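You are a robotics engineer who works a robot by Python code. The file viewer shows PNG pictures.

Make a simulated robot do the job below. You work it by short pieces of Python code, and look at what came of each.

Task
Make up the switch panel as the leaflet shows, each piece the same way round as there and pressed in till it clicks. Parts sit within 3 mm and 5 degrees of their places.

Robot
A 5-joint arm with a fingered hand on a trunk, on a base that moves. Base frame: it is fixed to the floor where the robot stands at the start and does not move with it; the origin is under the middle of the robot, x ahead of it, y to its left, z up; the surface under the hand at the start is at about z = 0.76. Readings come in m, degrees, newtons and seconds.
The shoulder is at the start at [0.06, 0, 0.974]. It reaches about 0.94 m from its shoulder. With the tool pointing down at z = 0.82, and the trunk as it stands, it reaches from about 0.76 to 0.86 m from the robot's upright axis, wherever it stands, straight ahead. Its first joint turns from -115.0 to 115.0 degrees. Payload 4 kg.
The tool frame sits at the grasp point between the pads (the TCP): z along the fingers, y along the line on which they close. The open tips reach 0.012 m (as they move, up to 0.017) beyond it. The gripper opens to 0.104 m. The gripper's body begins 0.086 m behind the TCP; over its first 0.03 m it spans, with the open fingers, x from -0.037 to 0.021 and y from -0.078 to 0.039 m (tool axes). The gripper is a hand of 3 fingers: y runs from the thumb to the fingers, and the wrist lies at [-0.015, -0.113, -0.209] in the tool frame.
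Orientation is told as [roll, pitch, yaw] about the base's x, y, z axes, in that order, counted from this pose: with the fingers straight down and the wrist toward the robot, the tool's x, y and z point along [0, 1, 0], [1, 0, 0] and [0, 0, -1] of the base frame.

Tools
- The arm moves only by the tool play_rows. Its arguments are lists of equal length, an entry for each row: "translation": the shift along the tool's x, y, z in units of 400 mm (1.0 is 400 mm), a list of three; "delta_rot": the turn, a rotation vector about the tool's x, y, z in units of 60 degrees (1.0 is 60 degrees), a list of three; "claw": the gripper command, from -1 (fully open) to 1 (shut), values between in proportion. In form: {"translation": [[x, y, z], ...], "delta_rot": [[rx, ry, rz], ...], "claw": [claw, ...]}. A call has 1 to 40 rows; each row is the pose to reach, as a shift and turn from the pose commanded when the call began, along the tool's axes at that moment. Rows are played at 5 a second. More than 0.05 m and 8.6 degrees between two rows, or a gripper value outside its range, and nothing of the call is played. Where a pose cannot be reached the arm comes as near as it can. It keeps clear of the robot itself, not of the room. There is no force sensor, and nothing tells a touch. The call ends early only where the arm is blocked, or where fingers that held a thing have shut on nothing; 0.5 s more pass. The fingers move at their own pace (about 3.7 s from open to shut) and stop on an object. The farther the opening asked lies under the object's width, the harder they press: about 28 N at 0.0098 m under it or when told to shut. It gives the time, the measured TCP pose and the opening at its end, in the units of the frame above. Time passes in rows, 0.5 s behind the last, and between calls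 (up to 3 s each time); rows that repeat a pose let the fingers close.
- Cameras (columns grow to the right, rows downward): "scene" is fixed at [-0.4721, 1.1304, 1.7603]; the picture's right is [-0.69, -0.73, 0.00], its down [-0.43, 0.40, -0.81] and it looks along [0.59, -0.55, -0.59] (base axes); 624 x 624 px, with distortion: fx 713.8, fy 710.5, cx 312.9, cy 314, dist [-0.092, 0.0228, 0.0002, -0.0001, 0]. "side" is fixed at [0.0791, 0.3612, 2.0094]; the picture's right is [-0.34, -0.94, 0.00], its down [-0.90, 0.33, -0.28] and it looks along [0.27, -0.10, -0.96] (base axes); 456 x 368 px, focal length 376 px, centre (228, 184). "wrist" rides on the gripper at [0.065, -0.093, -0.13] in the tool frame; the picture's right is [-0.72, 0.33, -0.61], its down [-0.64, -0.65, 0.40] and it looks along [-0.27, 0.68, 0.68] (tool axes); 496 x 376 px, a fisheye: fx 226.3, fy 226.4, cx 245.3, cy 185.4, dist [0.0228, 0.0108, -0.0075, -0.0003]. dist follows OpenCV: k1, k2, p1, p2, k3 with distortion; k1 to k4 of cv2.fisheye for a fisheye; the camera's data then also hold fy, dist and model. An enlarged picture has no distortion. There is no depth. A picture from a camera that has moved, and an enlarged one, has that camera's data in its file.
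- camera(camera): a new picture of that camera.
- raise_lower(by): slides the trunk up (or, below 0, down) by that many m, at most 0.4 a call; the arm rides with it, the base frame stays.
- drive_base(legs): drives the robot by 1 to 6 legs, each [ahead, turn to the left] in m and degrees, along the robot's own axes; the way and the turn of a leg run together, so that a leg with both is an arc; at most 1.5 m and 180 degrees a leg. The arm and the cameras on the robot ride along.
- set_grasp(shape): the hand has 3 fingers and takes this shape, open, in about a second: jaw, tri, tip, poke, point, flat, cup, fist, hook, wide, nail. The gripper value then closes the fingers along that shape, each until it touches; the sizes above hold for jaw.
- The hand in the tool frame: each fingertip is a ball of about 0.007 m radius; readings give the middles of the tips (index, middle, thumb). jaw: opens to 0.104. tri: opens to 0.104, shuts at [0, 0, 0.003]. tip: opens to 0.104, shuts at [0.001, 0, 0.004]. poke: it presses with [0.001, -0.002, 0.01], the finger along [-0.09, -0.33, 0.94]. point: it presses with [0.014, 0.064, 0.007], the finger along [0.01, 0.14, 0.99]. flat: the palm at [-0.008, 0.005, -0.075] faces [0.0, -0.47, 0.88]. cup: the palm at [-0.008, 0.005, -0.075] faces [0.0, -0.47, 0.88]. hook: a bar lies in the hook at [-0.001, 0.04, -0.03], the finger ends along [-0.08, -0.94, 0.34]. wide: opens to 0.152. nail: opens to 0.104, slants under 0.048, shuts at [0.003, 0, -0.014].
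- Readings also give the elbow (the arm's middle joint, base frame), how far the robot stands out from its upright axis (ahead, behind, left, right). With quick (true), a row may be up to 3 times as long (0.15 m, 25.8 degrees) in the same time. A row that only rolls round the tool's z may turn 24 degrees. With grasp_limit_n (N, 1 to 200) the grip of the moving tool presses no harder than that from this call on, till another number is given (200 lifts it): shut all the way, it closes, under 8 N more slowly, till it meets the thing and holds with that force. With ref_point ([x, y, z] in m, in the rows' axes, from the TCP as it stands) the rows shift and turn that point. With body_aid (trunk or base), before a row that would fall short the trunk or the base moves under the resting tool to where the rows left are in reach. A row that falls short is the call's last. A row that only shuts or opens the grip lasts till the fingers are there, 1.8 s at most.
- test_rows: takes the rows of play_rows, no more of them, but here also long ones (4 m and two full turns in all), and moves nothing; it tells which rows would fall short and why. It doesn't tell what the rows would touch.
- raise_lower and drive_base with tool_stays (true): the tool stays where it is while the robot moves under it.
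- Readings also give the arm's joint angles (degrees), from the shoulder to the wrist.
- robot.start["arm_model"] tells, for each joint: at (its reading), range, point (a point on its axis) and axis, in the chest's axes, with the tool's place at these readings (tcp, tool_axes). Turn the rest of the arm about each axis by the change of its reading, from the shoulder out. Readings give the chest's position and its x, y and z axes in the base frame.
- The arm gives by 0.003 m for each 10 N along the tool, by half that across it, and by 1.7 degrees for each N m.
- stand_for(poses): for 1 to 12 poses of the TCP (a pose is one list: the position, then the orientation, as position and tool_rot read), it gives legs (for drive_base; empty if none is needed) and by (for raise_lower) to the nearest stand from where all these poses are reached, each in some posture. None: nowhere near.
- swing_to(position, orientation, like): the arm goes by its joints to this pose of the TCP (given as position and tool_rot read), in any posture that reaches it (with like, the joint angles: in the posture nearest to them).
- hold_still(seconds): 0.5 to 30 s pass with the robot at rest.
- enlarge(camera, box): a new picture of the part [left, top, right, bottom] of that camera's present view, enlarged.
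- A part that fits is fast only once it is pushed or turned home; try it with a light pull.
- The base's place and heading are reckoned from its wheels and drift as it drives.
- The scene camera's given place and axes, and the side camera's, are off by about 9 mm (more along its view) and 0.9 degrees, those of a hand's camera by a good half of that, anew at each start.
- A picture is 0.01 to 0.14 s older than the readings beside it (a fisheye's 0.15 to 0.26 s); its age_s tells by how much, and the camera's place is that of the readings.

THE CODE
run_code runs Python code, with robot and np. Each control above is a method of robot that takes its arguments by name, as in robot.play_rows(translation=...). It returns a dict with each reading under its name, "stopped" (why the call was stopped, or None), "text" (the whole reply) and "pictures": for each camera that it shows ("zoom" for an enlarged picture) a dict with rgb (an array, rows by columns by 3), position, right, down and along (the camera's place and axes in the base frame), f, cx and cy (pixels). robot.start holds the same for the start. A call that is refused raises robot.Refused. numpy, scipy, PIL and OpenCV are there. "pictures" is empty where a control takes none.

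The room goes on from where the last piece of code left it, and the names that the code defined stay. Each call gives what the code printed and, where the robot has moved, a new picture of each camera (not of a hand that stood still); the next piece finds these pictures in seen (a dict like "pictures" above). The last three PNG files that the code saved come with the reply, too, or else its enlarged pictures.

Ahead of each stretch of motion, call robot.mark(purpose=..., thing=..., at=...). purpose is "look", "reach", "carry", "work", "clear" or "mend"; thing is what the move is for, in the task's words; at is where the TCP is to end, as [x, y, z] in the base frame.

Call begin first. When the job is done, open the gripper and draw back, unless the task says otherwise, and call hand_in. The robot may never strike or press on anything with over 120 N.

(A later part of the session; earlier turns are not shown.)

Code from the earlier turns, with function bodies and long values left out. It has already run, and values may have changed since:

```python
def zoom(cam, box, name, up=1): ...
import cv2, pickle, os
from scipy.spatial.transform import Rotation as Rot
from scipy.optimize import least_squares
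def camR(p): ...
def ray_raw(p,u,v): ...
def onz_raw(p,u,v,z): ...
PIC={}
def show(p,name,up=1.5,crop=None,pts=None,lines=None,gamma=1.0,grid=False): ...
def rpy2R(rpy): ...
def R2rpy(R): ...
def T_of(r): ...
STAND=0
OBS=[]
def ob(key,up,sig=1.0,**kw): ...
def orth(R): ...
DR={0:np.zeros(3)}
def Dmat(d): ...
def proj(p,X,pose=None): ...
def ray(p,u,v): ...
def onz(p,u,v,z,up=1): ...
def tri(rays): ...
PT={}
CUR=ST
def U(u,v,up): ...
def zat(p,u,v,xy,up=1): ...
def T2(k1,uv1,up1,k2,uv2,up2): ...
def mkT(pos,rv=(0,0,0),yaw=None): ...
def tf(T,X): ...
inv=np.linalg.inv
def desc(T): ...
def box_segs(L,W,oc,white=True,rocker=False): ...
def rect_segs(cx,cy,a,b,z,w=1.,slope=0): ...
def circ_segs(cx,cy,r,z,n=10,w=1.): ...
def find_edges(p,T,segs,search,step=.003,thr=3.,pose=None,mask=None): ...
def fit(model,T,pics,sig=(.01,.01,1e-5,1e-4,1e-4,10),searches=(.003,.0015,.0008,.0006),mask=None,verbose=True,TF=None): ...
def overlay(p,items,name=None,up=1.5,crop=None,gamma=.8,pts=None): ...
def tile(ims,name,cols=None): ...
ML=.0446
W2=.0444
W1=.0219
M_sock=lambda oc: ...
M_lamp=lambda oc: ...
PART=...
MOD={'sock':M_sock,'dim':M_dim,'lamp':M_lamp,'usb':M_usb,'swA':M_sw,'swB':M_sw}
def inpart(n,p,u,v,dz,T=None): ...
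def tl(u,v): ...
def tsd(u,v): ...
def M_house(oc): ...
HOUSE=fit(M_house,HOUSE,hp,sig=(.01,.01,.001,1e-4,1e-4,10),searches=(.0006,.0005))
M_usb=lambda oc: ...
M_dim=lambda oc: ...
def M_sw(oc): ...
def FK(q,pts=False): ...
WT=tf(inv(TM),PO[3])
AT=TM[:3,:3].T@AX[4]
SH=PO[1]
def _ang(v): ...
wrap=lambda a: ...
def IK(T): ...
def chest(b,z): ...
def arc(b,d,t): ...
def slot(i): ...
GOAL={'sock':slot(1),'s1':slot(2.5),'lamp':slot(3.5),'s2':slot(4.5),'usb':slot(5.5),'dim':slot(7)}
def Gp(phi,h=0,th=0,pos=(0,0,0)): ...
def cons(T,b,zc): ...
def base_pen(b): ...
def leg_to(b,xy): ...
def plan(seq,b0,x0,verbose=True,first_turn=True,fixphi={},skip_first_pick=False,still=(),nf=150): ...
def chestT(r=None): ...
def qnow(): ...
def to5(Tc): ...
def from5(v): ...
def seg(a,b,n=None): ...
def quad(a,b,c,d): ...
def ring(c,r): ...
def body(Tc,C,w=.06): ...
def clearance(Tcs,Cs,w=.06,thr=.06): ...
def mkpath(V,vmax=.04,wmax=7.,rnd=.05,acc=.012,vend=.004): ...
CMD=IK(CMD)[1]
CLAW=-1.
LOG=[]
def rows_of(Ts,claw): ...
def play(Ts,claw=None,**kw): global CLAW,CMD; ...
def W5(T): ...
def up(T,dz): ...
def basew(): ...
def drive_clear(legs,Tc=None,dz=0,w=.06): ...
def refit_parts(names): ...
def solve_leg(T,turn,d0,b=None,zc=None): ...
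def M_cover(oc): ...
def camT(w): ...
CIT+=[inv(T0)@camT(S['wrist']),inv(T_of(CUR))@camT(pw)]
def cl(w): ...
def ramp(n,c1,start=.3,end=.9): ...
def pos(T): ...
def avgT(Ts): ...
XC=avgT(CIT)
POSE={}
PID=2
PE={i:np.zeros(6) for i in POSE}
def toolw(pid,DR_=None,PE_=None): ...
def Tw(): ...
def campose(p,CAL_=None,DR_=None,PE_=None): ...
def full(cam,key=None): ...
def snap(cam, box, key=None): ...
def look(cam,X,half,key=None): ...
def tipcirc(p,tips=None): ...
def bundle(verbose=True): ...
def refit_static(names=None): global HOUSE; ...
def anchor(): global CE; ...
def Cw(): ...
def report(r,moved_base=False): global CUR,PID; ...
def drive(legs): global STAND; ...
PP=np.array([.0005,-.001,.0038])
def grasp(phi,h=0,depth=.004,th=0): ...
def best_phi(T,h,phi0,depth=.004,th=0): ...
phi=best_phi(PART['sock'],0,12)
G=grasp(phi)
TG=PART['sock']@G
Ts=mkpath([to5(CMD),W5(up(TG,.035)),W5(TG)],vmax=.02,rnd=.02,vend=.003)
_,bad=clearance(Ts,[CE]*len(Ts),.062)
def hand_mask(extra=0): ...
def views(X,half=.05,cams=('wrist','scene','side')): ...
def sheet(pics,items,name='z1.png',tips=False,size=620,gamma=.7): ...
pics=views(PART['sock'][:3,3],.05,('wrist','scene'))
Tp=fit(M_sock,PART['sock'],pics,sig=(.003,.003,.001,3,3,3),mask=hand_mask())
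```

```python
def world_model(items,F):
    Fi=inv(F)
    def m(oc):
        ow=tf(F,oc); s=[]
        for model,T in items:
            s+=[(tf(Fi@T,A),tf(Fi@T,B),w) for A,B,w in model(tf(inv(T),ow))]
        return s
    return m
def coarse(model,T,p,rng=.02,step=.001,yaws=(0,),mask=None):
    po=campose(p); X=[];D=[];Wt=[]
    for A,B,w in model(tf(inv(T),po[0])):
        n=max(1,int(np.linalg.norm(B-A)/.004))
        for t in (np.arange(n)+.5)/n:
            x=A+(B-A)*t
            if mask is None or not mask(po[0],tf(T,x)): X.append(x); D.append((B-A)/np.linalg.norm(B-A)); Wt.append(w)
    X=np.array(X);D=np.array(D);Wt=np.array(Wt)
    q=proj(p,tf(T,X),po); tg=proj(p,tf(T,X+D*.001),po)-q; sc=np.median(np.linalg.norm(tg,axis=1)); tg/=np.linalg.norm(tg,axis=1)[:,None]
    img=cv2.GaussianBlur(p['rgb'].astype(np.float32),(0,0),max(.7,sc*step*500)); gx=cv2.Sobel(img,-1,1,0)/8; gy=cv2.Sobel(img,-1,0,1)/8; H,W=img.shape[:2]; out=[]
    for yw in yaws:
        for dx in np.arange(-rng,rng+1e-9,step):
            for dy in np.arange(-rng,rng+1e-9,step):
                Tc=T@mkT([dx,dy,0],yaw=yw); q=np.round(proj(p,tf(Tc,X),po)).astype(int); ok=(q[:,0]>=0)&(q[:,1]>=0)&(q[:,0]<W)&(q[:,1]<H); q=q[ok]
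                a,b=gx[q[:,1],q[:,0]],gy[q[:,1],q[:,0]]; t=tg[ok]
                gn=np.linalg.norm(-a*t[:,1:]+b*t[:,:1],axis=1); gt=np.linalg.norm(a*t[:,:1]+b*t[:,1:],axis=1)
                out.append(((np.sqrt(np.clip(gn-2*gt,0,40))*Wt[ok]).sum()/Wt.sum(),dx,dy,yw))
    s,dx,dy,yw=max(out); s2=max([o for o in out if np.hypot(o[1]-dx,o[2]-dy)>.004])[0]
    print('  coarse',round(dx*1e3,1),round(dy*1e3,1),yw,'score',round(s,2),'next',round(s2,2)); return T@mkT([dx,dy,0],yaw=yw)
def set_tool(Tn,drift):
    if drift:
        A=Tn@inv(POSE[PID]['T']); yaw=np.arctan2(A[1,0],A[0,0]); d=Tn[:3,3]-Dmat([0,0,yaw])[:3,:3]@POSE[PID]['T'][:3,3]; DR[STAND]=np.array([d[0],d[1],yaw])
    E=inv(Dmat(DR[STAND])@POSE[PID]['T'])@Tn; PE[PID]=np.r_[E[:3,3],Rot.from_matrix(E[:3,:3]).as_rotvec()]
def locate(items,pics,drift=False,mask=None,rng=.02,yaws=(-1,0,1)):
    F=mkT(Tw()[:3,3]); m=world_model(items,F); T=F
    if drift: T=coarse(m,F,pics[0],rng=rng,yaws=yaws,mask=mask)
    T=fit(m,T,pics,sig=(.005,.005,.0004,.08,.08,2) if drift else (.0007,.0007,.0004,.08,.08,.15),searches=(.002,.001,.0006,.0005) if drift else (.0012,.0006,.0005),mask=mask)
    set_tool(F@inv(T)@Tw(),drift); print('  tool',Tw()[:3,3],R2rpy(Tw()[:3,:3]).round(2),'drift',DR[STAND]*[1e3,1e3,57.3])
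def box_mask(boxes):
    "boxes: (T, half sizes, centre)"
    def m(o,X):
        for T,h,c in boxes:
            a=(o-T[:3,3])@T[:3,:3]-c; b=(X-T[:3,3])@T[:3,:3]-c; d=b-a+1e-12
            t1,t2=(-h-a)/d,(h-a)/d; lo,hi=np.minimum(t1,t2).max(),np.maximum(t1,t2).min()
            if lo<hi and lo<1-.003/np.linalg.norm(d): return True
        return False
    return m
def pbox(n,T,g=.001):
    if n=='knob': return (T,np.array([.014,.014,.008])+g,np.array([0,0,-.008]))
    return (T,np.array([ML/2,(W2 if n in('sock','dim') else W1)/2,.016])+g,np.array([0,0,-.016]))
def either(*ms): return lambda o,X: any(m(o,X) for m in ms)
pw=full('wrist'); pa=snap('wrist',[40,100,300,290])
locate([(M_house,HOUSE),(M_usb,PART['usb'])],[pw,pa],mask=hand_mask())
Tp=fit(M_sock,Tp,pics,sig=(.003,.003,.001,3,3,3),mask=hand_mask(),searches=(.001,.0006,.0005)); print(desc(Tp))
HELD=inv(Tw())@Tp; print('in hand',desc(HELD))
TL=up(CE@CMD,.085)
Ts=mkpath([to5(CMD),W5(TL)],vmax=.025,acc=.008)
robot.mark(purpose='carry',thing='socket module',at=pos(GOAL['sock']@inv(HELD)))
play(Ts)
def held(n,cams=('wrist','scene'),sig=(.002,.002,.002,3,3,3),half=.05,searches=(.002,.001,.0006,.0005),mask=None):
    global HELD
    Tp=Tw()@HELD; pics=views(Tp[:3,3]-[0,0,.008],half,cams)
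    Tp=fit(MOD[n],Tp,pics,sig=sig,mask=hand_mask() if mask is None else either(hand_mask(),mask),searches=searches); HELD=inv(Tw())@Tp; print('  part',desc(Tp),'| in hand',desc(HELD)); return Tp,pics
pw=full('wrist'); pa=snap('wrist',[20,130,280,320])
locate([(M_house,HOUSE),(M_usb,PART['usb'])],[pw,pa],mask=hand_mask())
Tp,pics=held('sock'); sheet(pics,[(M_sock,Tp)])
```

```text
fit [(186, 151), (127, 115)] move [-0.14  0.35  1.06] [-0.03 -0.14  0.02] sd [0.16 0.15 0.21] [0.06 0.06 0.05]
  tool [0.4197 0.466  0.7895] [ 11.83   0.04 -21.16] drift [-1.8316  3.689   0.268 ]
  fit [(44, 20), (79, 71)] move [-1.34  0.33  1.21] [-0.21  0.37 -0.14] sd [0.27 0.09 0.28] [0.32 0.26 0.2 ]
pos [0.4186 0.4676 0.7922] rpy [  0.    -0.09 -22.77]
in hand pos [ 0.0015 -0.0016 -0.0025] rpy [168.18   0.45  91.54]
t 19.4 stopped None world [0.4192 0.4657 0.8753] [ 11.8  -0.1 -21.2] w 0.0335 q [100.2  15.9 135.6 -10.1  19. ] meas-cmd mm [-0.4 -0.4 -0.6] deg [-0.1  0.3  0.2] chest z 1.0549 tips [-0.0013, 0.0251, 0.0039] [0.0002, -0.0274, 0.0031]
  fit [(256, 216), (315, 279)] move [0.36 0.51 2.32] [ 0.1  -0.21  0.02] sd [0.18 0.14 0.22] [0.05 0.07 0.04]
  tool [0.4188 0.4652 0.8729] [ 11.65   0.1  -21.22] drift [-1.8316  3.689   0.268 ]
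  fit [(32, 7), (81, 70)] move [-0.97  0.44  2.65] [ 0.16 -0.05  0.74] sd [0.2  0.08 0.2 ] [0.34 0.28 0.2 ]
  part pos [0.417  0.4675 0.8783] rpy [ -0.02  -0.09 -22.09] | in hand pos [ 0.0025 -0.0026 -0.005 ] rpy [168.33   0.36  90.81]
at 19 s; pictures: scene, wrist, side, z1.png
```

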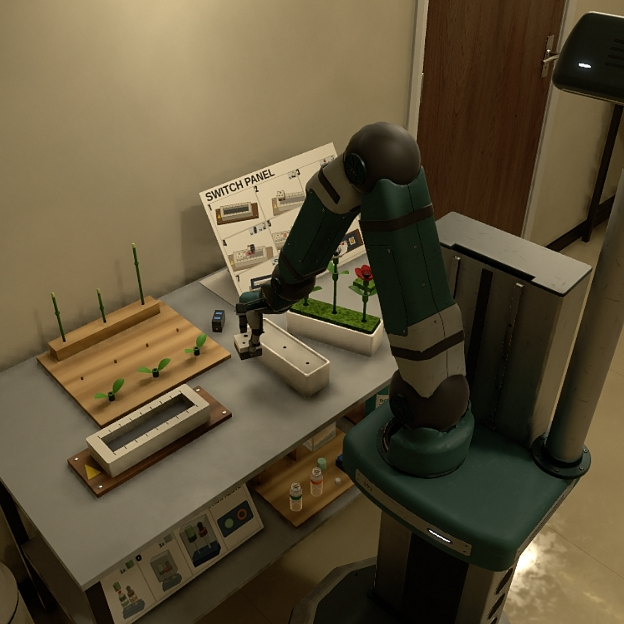

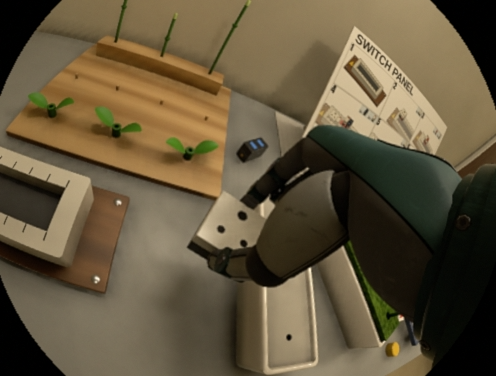

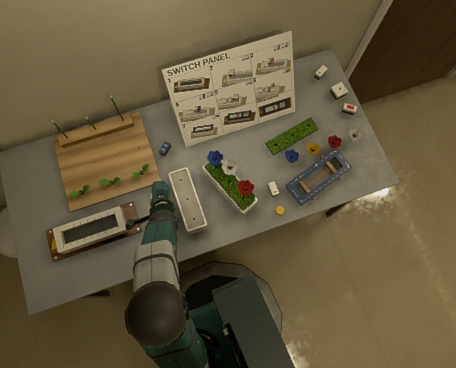

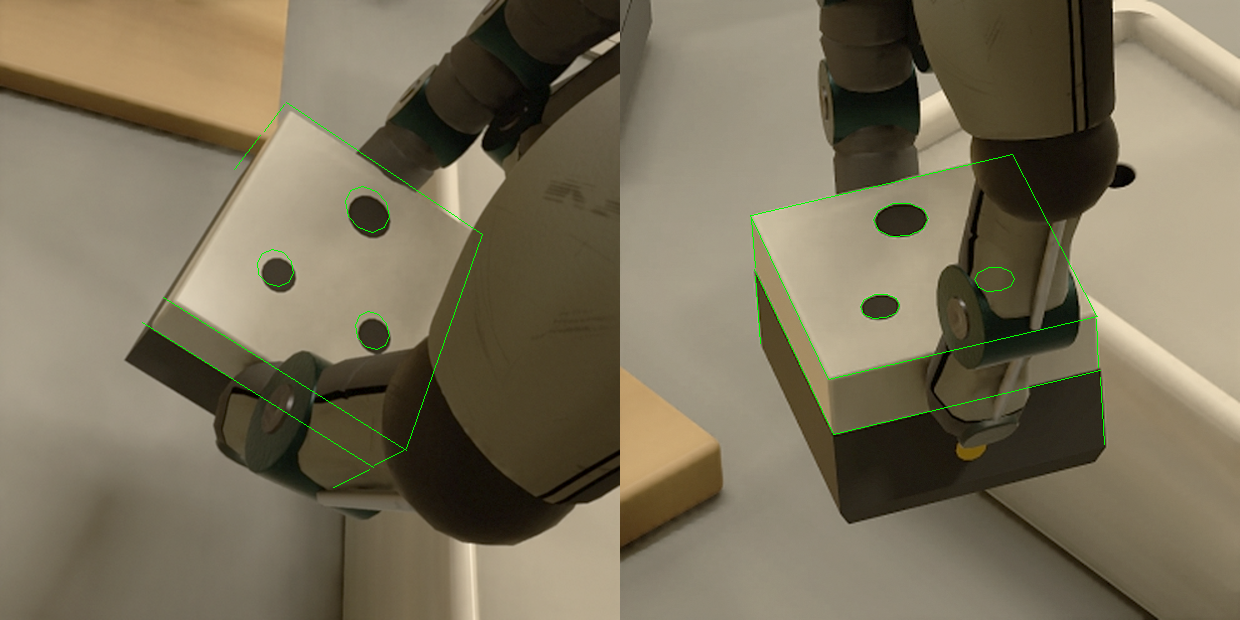

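```python
PE[PID]=np.zeros(6); PE[PID-1]=np.zeros(6)
for i in POSE:
    if 'Tr' in POSE[i]: print(i,POSE[i]['Tr'][:3,3],POSE[i]['Tc'][:3,3],R2rpy(POSE[i]['Tr'][:3,:3]),R2rpy(POSE[i]['Tc'][:3,:3]),POSE[i]['cmd'][:3,3])
PIC['w4']=pw; PIC['w4_a']=pa; pb=snap('wrist',[0,140,135,300],'w4_b'); PIC['w4_p'],PIC['sc4_p']=pics
print([(p['f'],p['cx'],p['cy']) for p in (pa,pb)])
for p in (pw,pa,pb):
    fit(M_house,HOUSE,[p],sig=(.005,.005,1e-5,1e-4,1e-4,2),searches=(.002,.001,.0006,.0005))
    fit(M_house,HOUSE,[p],sig=(.005,.005,.005,1e-4,1e-4,2),searches=(.002,.001,.0006,.0005))
pu=look('wrist',PART['usb'][:3,3],.07,'w4_u')
for p in (pw,pa,pu): fit(M_usb,PART['usb'],[p],sig=(.005,.005,1e-5,1e-4,1e-4,2),searches=(.002,.001,.0006,.0005))
overlay(pb,[(M_house,HOUSE)],'z1.png',2.2)
names=[n for n in PT if not n.startswith('T_') and not n.startswith('so') and n!='hub']
show(pw,'z2.png',3,pts=proj(pw,np.array([PT[n] for n in names])))
overlay(pu,[(M_usb,PART['usb'])],'z3.png',1.5)
```

```text
3 [0.4229 0.4606 0.7898] [0.4242 0.4609 0.7913] [ 11.9  -0.1 -21.5] [ 11.7962  -0.0905 -21.3208] [ 0.0045 -0.4539 -0.2633]
4 [0.4229 0.4601 0.8756] [0.4235 0.46   0.8749] [ 11.9  -0.1 -21.5] [ 11.7276  -0.0351 -21.4373] [ 0.0045 -0.4536 -0.1783]
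[(197.2, 422.6, 73.1), (200.1, 429.0, 66.7)]
  fit [(183, 158)] move [2.19 1.77 0.  ] [-0.   -0.   -0.53] sd [0.26 0.15 0.01] [0.   0.   0.23]
  fit [(178, 158)] move [0.2  0.28 3.63] [-0.   -0.    0.02] sd [0.41 0.33 0.67] [0.   0.   0.23]
  fit [(234, 168)] move [1.78 1.76 0.  ] [-0.   -0.   -0.45] sd [0.13 0.1  0.01] [0.   0.   0.12]
  fit [(235, 219)] move [0.3  0.21 3.35] [-0.   -0.   -0.03] sd [0.13 0.17 0.25] [0.   0.   0.09]
  fit [(230, 156)] move [1.73 1.83 0.  ] [-0.   -0.   -0.46] sd [0.13 0.1  0.01] [0.   0.   0.12]
  fit [(231, 215)] move [0.27 0.24 3.37] [-0.   -0.   -0.04] sd [0.13 0.17 0.25] [0.   0.   0.09]
  fit [(79, 67)] move [4.69 2.97 0.  ] [ 0.   -0.   -0.05] sd [0.56 0.33 0.01] [0.   0.   1.18]
  fit [(80, 72)] move [4.96 2.56 0.  ] [ 0.   -0.   -0.01] sd [0.58 0.35 0.01] [0.   0.   1.25]
  fit [(27, 20)] move [-0.98 -0.67  0.  ] [ 0.   -0.   -0.04] sd [0.15 0.15 0.01] [0.   0.   0.44]
at 19 s; pictures: z1.png, z2.png, z3.png
```

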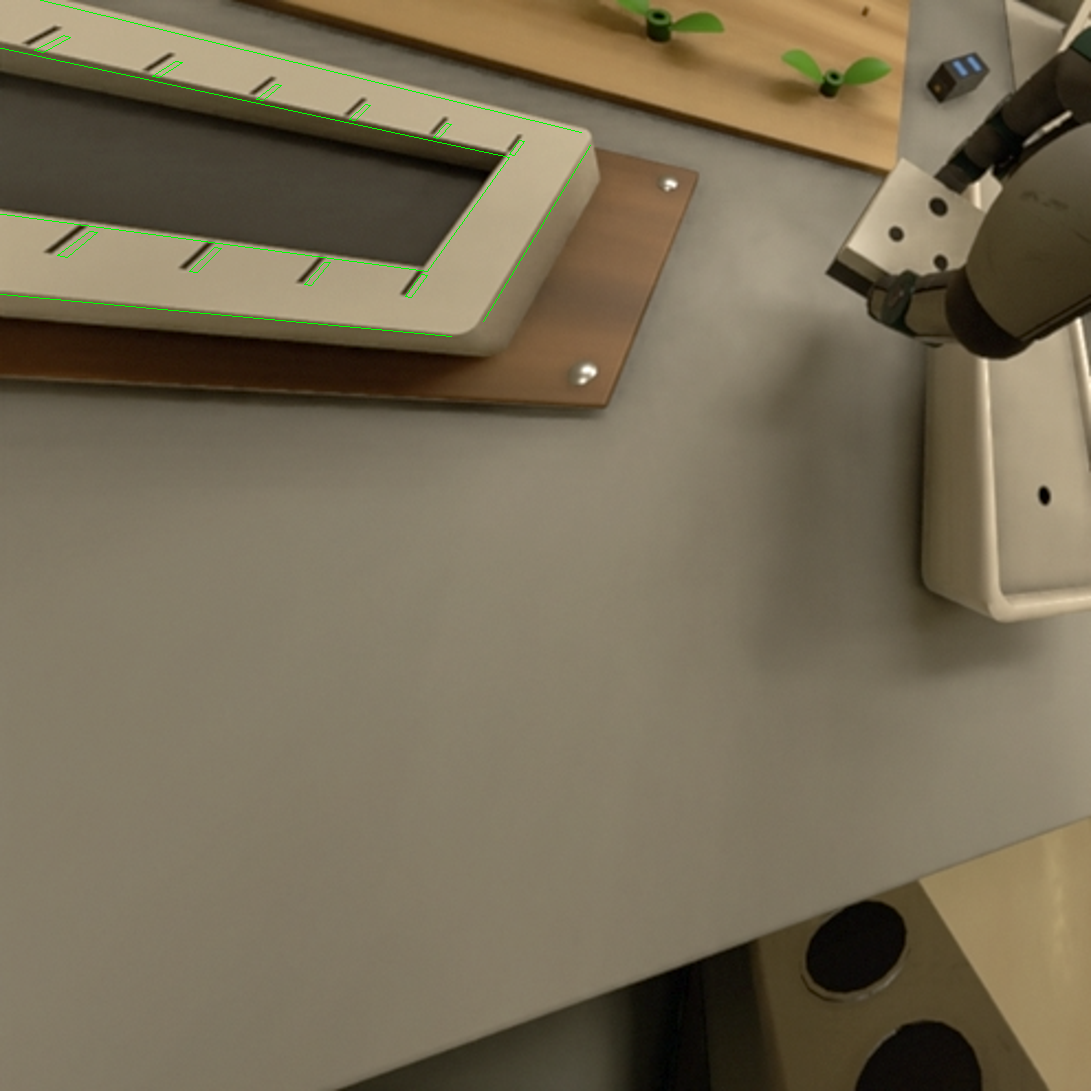

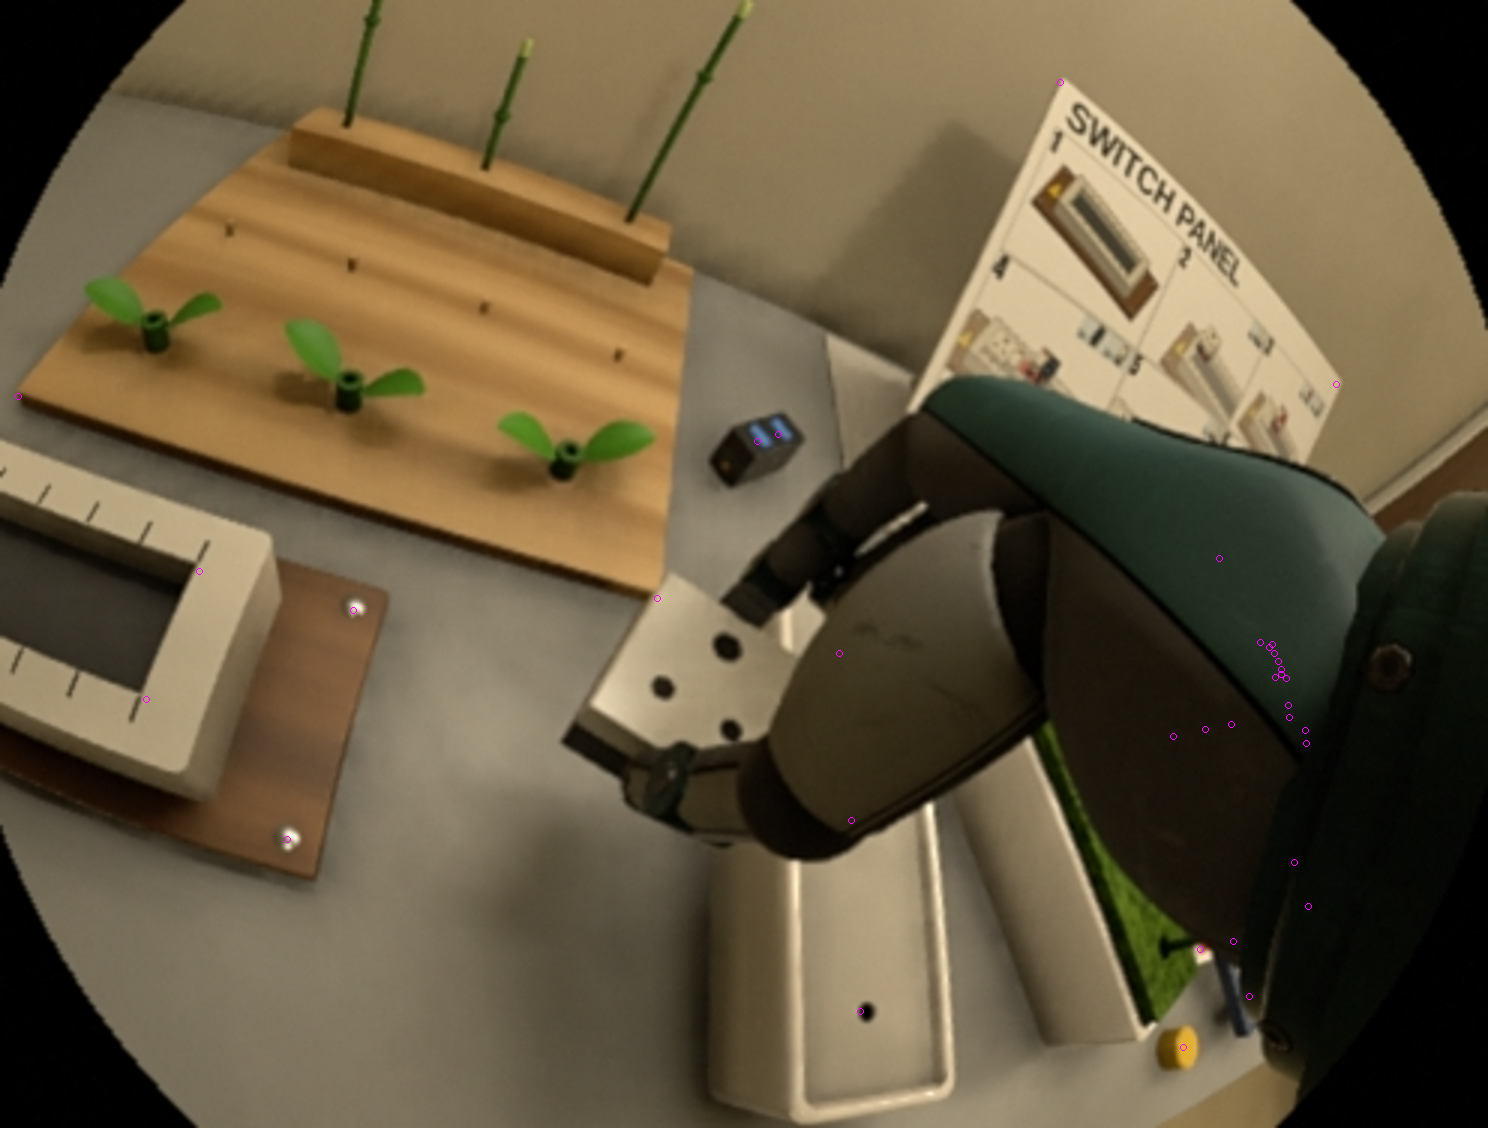

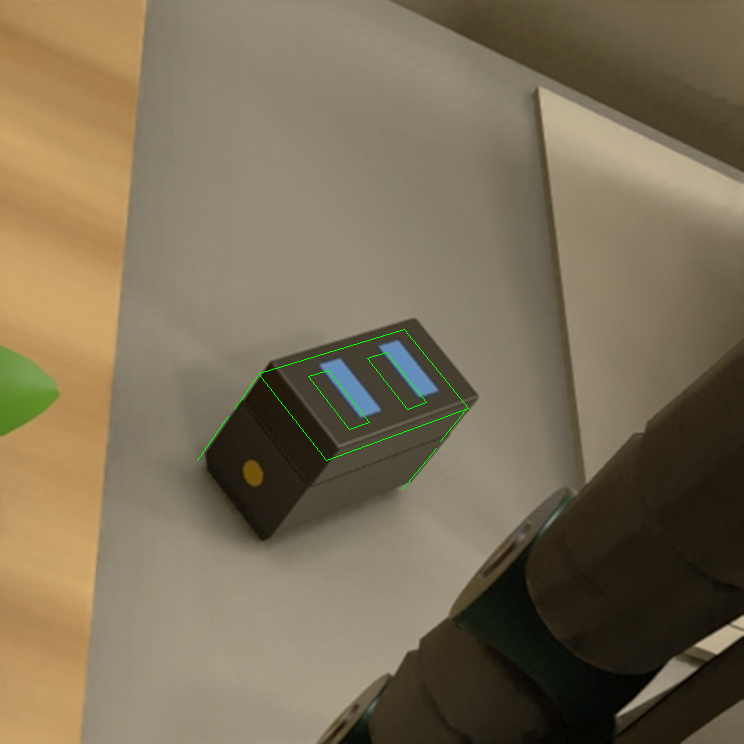

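```python
report(robot.hold_still(seconds=.5))
pw=full('wrist'); pa=snap('wrist',[20,130,280,320])
locate([(M_house,HOUSE),(M_usb,PART['usb'])],[pw,pa],mask=hand_mask())
HELD=inv(G)@mkT([0,0,0],yaw=-1.4)
Tp,pics=held('sock'); sheet(pics,[(M_sock,Tp)],tips=True)
for p in pics: fit(M_sock,Tp,[p],sig=(.002,.002,.002,3,3,3),mask=hand_mask(),searches=(.001,.0005))
print([p['age_s'] for p in pics])
```

```text
t 19.9 stopped None world [0.4193 0.4658 0.8751] [ 11.8  -0.1 -21.2] w 0.0335 q [100.2  15.9 135.6 -10.1  19.1] meas-cmd mm [-0.3 -0.3 -0.8] deg [-0.1  0.3  0.2] chest z 1.0549 tips [-0.0013, 0.0251, 0.0039] [0.0002, -0.0274, 0.0031]
  fit [(259, 219), (316, 283)] move [0.04 0.42 0.47] [-0.01 -0.08  0.06] sd [0.18 0.14 0.22] [0.05 0.07 0.04]
  tool [0.4192 0.4654 0.8746] [ 11.8    0.01 -21.26] drift [-1.8316  3.689   0.268 ]
  fit [(35, 23), (82, 72)] move [ 0.18 -0.44  1.58] [-0.48 -0.69  0.75] sd [0.19 0.08 0.2 ] [0.3  0.23 0.18]
  part pos [0.4187 0.4664 0.8765] rpy [ -0.17  -0.68 -21.91] | in hand pos [ 0.0012 -0.0008 -0.0018] rpy [168.02   0.8   90.5 ]
  fit [(47, 38)] move [ 0.11 -0.92 -0.64] [-0.1  -1.26 -0.38] sd [0.4  0.14 0.66] [0.48 0.61 0.31]
  fit [(82, 72)] move [-0.06  0.03  0.05] [-0.04  0.18 -0.04] sd [1.36 0.34 1.15] [0.34 0.29 0.2 ]
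[0.231, 0.041]
at 20 s; pictures: scene, wrist, side, z1.png
```

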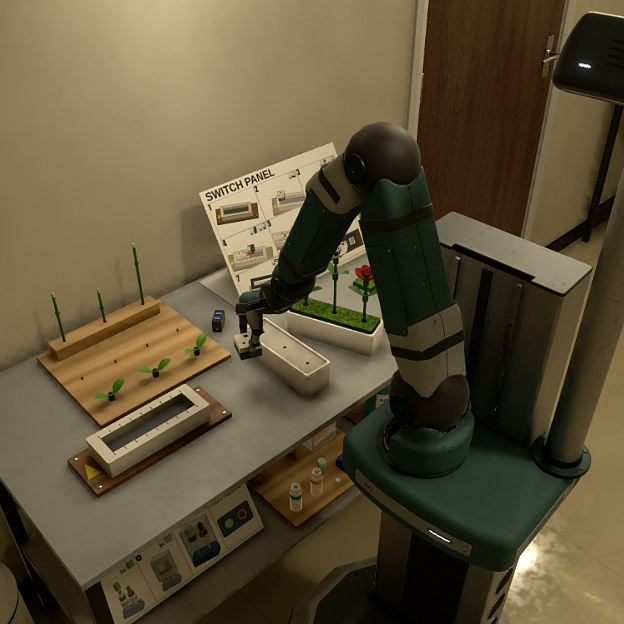

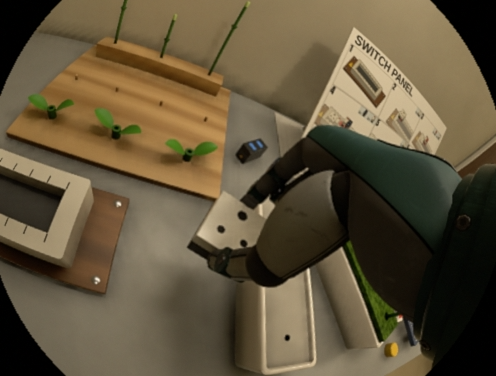

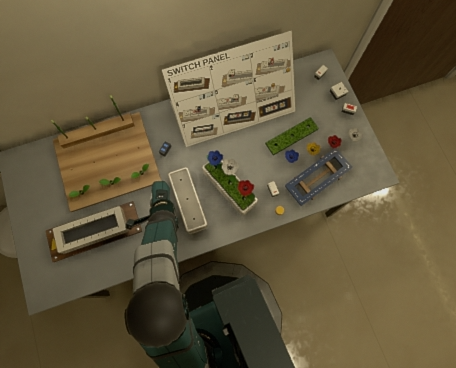

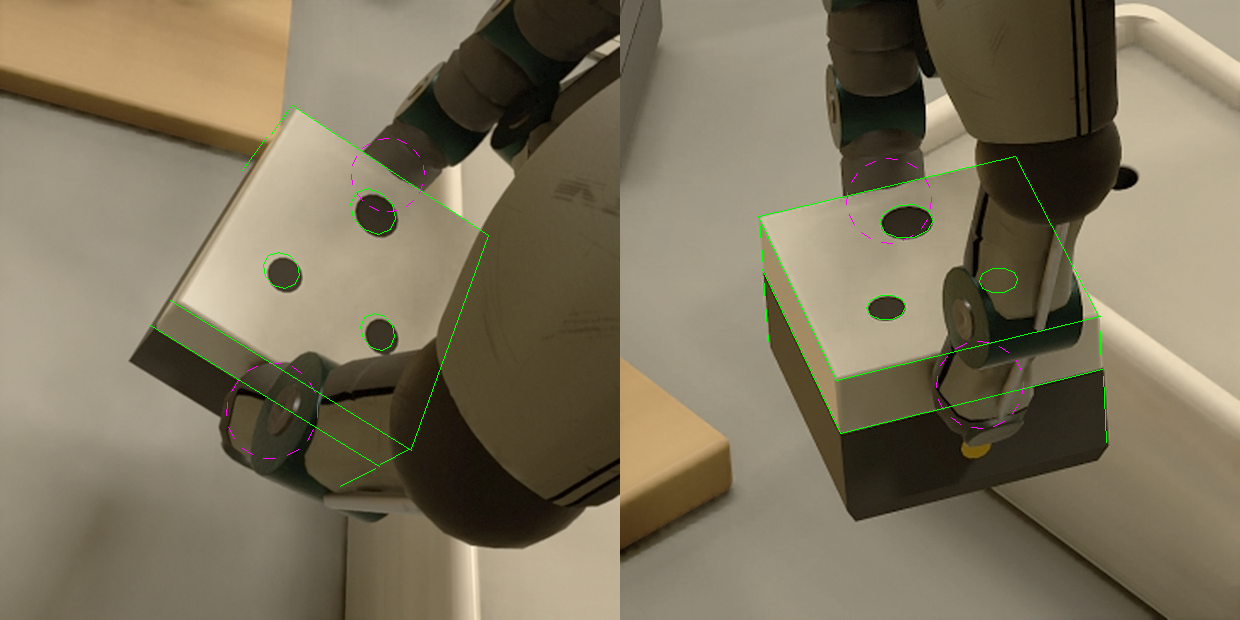

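```python
PIC['w5_p'],PIC['sc5_p']=pics
a=snap('wrist',[30,160,140,300],'w5_a'); b=snap('wrist',[170,105,280,215],'w5_b'); c=snap('wrist',[270,300,410,376],'w5_c'); d=snap('wrist',[340,15,455,135],'w5_d')
show(a,'z1.png',2.5,gamma=.8)
tile([show(b,None,1.5,gamma=.7),show(c,None,1.5,gamma=.8),show(d,None,1.5,gamma=.8),show(PIC['w5_p'],None,1.5,gamma=.8)],'z2.png',2)
q=look('side',tf(Tw(),[0,-.02,-.1]),.07,'sd_hand5')
tile([show(PIC['sc5_p'],None,1.2,gamma=.6),show(q,None,2,gamma=.6,crop=[0,0,374,368],pts=proj(q,tf(Tw(),[PT['T_p1'],PT['T_p2']])))],'z3.png')
```

```text
at 20 s; pictures: z1.png, z2.png, z3.png
```

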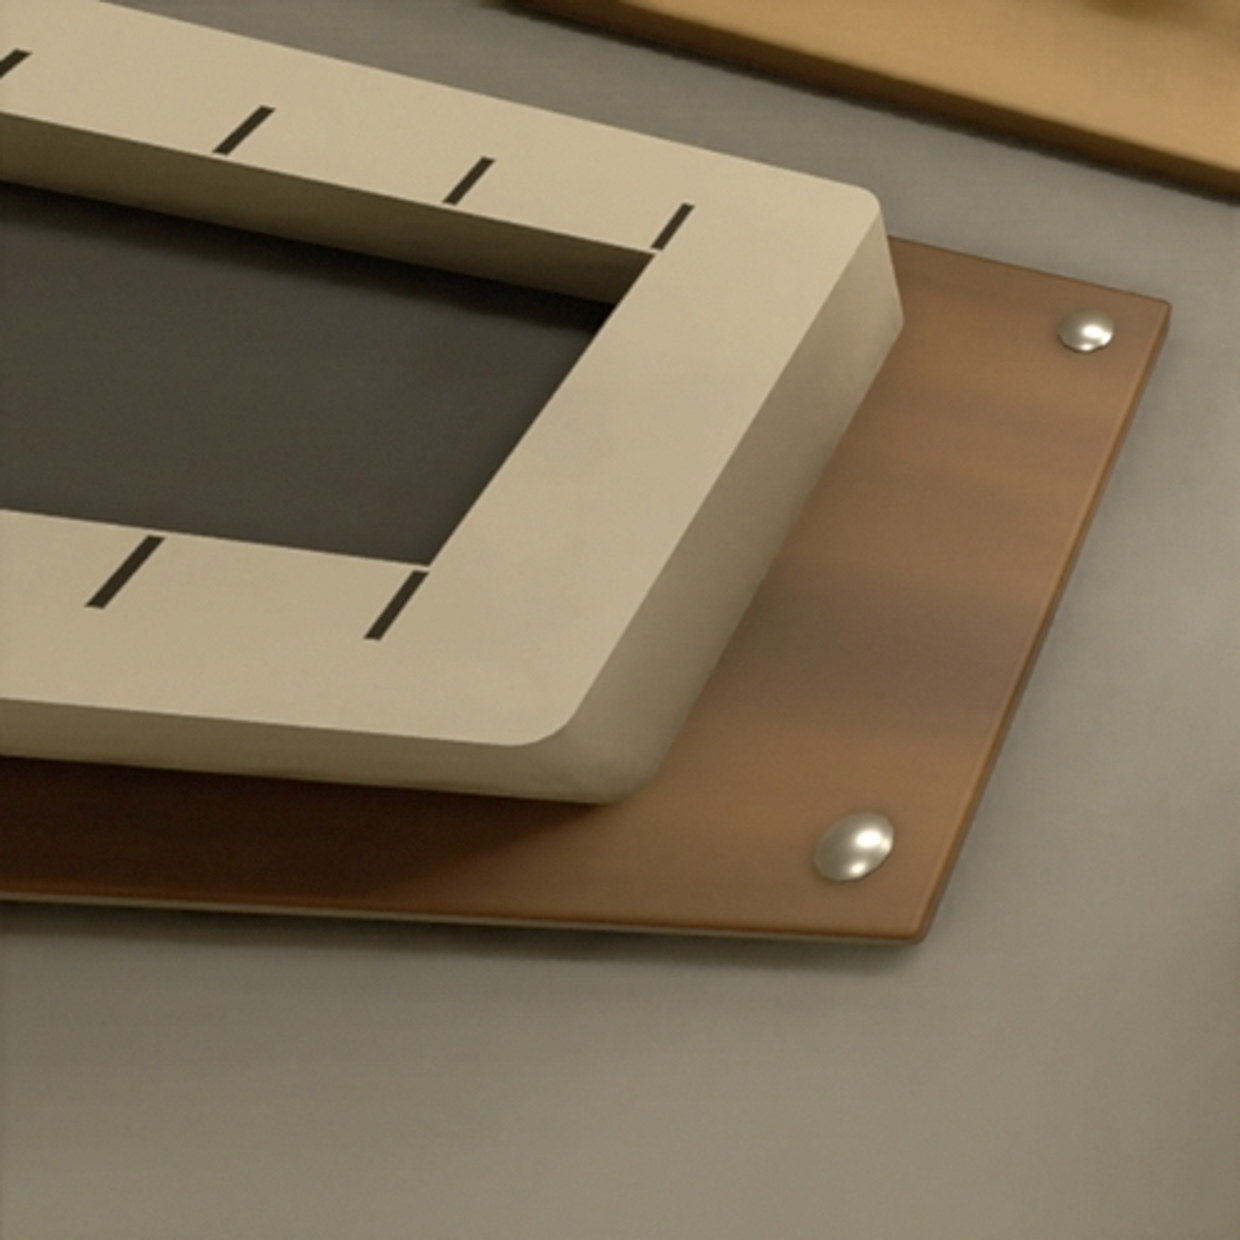

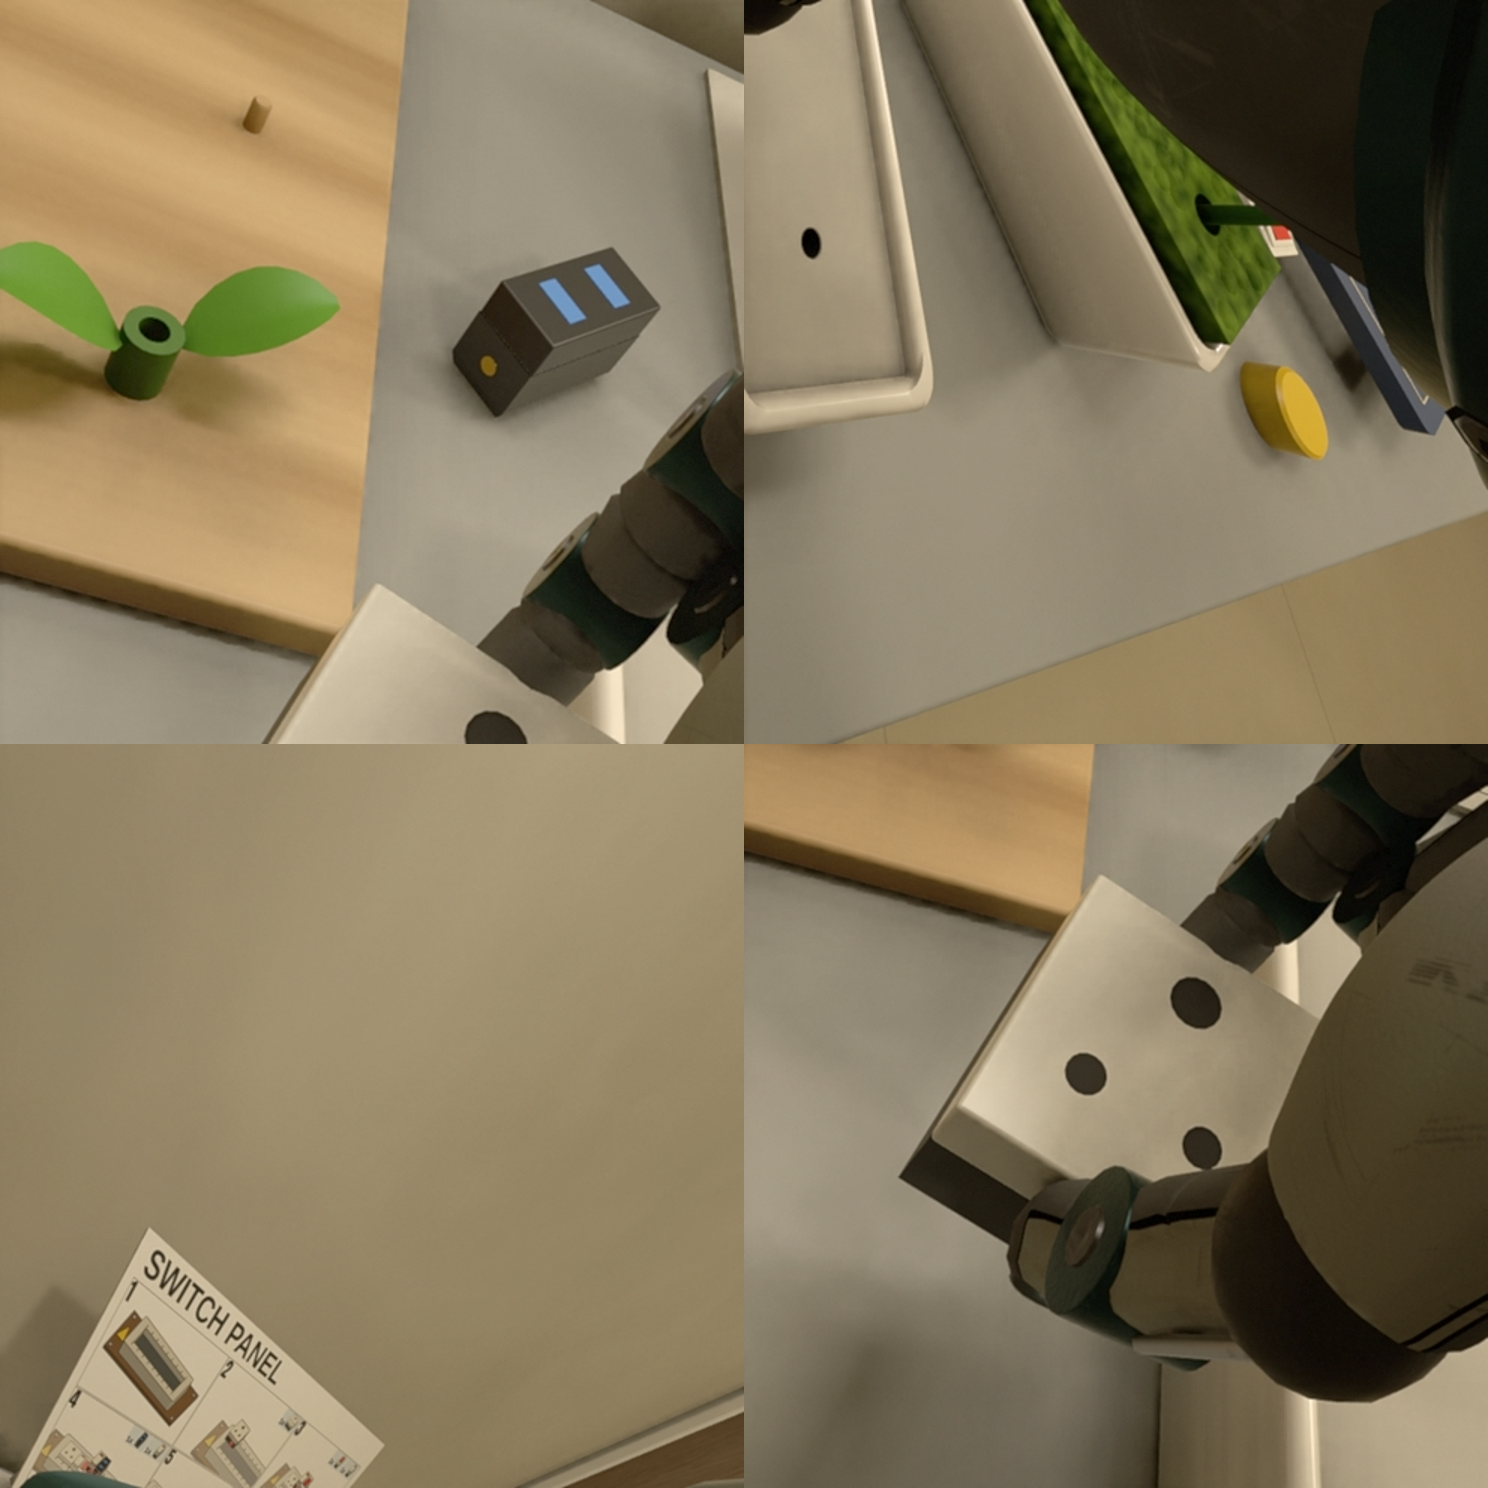

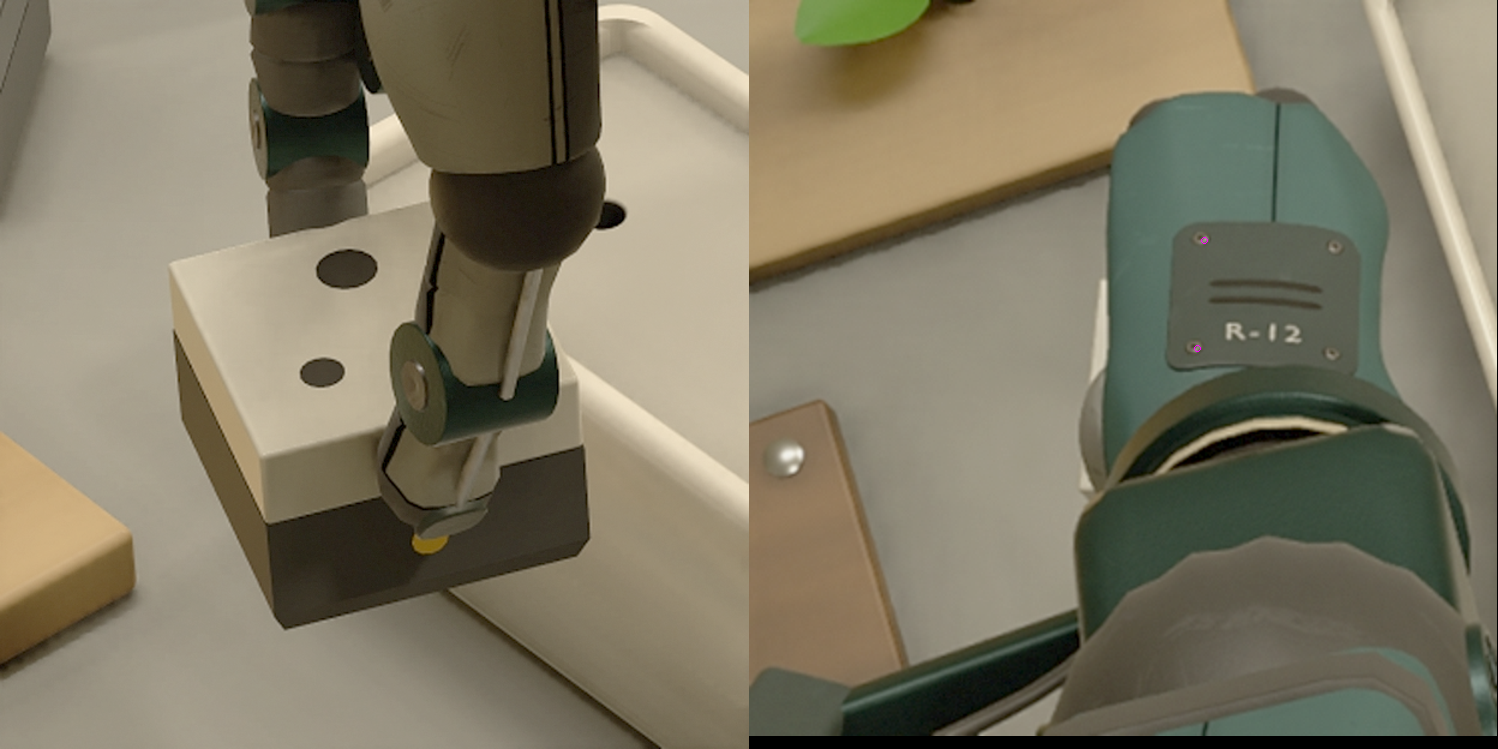

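```python
if '_proj0' not in globals(): _proj0=proj; _ray0=ray_raw
def proj(p,X,pose=None): return _proj0(p,X,pose or campose(p))-.5
def ray_raw(p,u,v): return _ray0(p,u+.5,v+.5)
OBS[:]=[o for o in OBS if not (o[0].startswith('w1_') and not o[1].startswith('T_'))]
ob('w5_a',2.5,oBR=(653,254),oFR=(430,566),tB0=(672,227),tB1=(468.5,181),tB2=(244,130.5),tF0=(396.5,605.5),tF1=(124.5,572)); ob('w5_a',2.5,sig=2.5,scBR=(1086,330),scFR=(853,846))
ob('sc_hR',1.5,tB0=(474,211),tB1=(329,293),tB2=(182,376),tF0=(722,427),tF1=(576,513),oBR=(497,230),oFR=(701,408))
ob('h_sd',2.5,tB0=(967,187),tB1=(860,223),tB2=(753,259),tF0=(1037,438),tF1=(929,475),oBR=(974,209),oFR=(1031,416),oBL=(107,503),oFL=(156,714))
ob('h_sc',2,oBL=(43,832),oFL=(195,995))
ob('w5_b',1.5,usb1=(607,286),usb2=(562.5,301),lf3=(154,329)); ob('sc_s',1.5,lf3=(104.5,477.5)); ob('sd_s',2,lf3=(118.5,320))
ob('w5_c',1.5,pl3=(811.5-744,243)); ob('w5_c',1.5,sig=2,knob=(1304-744,409))
ob('w5_d',1.5,lfTL=(149,1227-744),lfTR=(385,1445-744))
ob('w5_p',1.5,h5E=(1196-744,1003-744),h5L=(1086-744,1074-744)); ob('w5_p',1.5,sig=1.5,h5c1=(1101-744,874-744),h5c4=(958-744,1105-744),h5w=(932-744,1139-744),h5b=(899-744,1177-744)); ob('w5_p',1.5,sig=3,h5pin=(1082-744,1233-744))
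ob('sc5_p',1.2,sig=1.5,h5E=(347,269),h5L=(322,372.5)); ob('sc5_p',1.2,sig=2,h5c1=(168,265),h5c4=(263,458),h5w=(268,524),h5b=(275,617)); ob('sc5_p',1.2,sig=3,h5pin=(413,385))
ob('sd_hand5',2,T_p1=(1201.5-749,238.5),T_p2=(1194-749,347),T_p3=(1332-749,354),T_p4=(1335-749,246),h5c1=(1101-749,280),h5c4=(1082-749,488))
bundle(); print({k:PT[k] for k in PT if k.startswith('T_') or k.startswith('h5') or k in('tFL','oBL','oBR','soE')}); refit_parts(['dim','lamp','usb','swA','swB']); print(desc(HOUSE)); print(Tw()[:3,3],R2rpy(Tw()[:3,:3]))
Tp,pics=held('sock'); sheet(pics,[(M_sock,Tp)],tips=True)
```

```text
scene [-1.1442 -1.8466  2.9477] [-0.5783  0.0639 -0.0709]
side [-0.7896 -5.1704  1.0091] [-0.0306  0.147  -0.3948]
wrist [2.4852 1.7639 6.0072] [-0.0932  0.1289 -0.3752]
stand 1 [-0.471   4.0931] 0.2912722016928995
pose 0 [ 0.0122 -0.0658 -0.0177] [-0.0378  0.0147 -0.0072]
pose 1 [-0.0029  0.0255 -0.0527] [ 0.0006  0.0018 -0.0021]
pose 2 [ 0.0504 -0.0944  0.156 ] [-0.0128  0.0229  0.0003]
pose 5 [-0.0903  0.1042 -0.0811] [ 0.0521 -0.069   0.002 ]
rms 0.34398924375732687
   w0_t T_thumb0 [-0.2 -1.8]
{'T_index0': array([0.0059, 0.059 , 0.0029]), 'T_thumb0': array([-0.0001, -0.0598,  0.0021]), 'oBL': array([0.4458, 0.7954, 0.8096]), 'oBR': array([0.4451, 0.6151, 0.8096]), 'soE': array([0.431 , 0.4637, 0.7915]), 'tFL': array([0.2329, 0.9643, 0.7589]), 'T_middle0': array([-0.0113,  0.0591,  0.0038]), 'T_p1': array([ 0.0031,  0.0007, -0.1155]), 'T_p2': array([ 0.0031, -0.0244, -0.1335]), 'T_p3': array([-0.0217, -0.0238, -0.1332]), 'T_p4': array([-0.0215,  0.001 , -0.1156]), 'T_led': array([ 0.0739, -0.0943, -0.1365]), 'T_index2': array([-0.0005,  0.0384,  0.0044]), 'T_thumb2': array([ 0.0012, -0.0408,  0.0025]), 'h5E': array([0.4306, 0.462 , 0.8769]), 'h5L': array([0.4157, 0.4783,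 0.8766]), 'h5b': array([0.4077, 0.495 , 0.8483]), 'h5c1': array([0.4489, 0.4784, 0.876 ]), 'h5c4': array([0.4082, 0.4947, 0.8754]), 'h5pin': array([0.3889, 0.4836, 0.8932]), 'h5w': array([0.4077, 0.4949, 0.8645])}
  fit [(410, 342), (431, 401)] move [0.13 0.18 0.04] [0.   0.   0.04] sd [0.04 0.03 0.05] [0.   0.   0.03]
dim pos [ 0.6208 -0.2741  0.7914] rpy [  0.    -0.   -81.66]
lamp pos [ 0.5407 -0.279   0.7914] rpy [-0.   -0.   52.38]
usb pos [0.6184 0.3965 0.7914] rpy [ -0.    -0.   -48.31]
swA pos [0.3533 0.094  0.7914] rpy [  -0.     -0.   -178.58]
swB pos [ 0.7148 -0.2434  0.7914] rpy [ -0.    -0.   117.64]
pos [0.4229 0.7055 0.8096] rpy [ 0.   0.  -0.2]
[0.4205 0.4662 0.8751] [ 11.7464  -0.0186 -21.1658]
  fit [(49, 35), (83, 74)] move [ 0.13 -0.83 -0.47] [-0.02 -0.05 -0.26] sd [0.17 0.07 0.19] [0.28 0.24 0.17]
  part pos [0.4198 0.4664 0.8766] rpy [ -0.25  -0.76 -22.08] | in hand pos [ 0.0003 -0.0007 -0.0015] rpy [168.01   0.91  90.74]
at 20 s; pictures: z1.png
```

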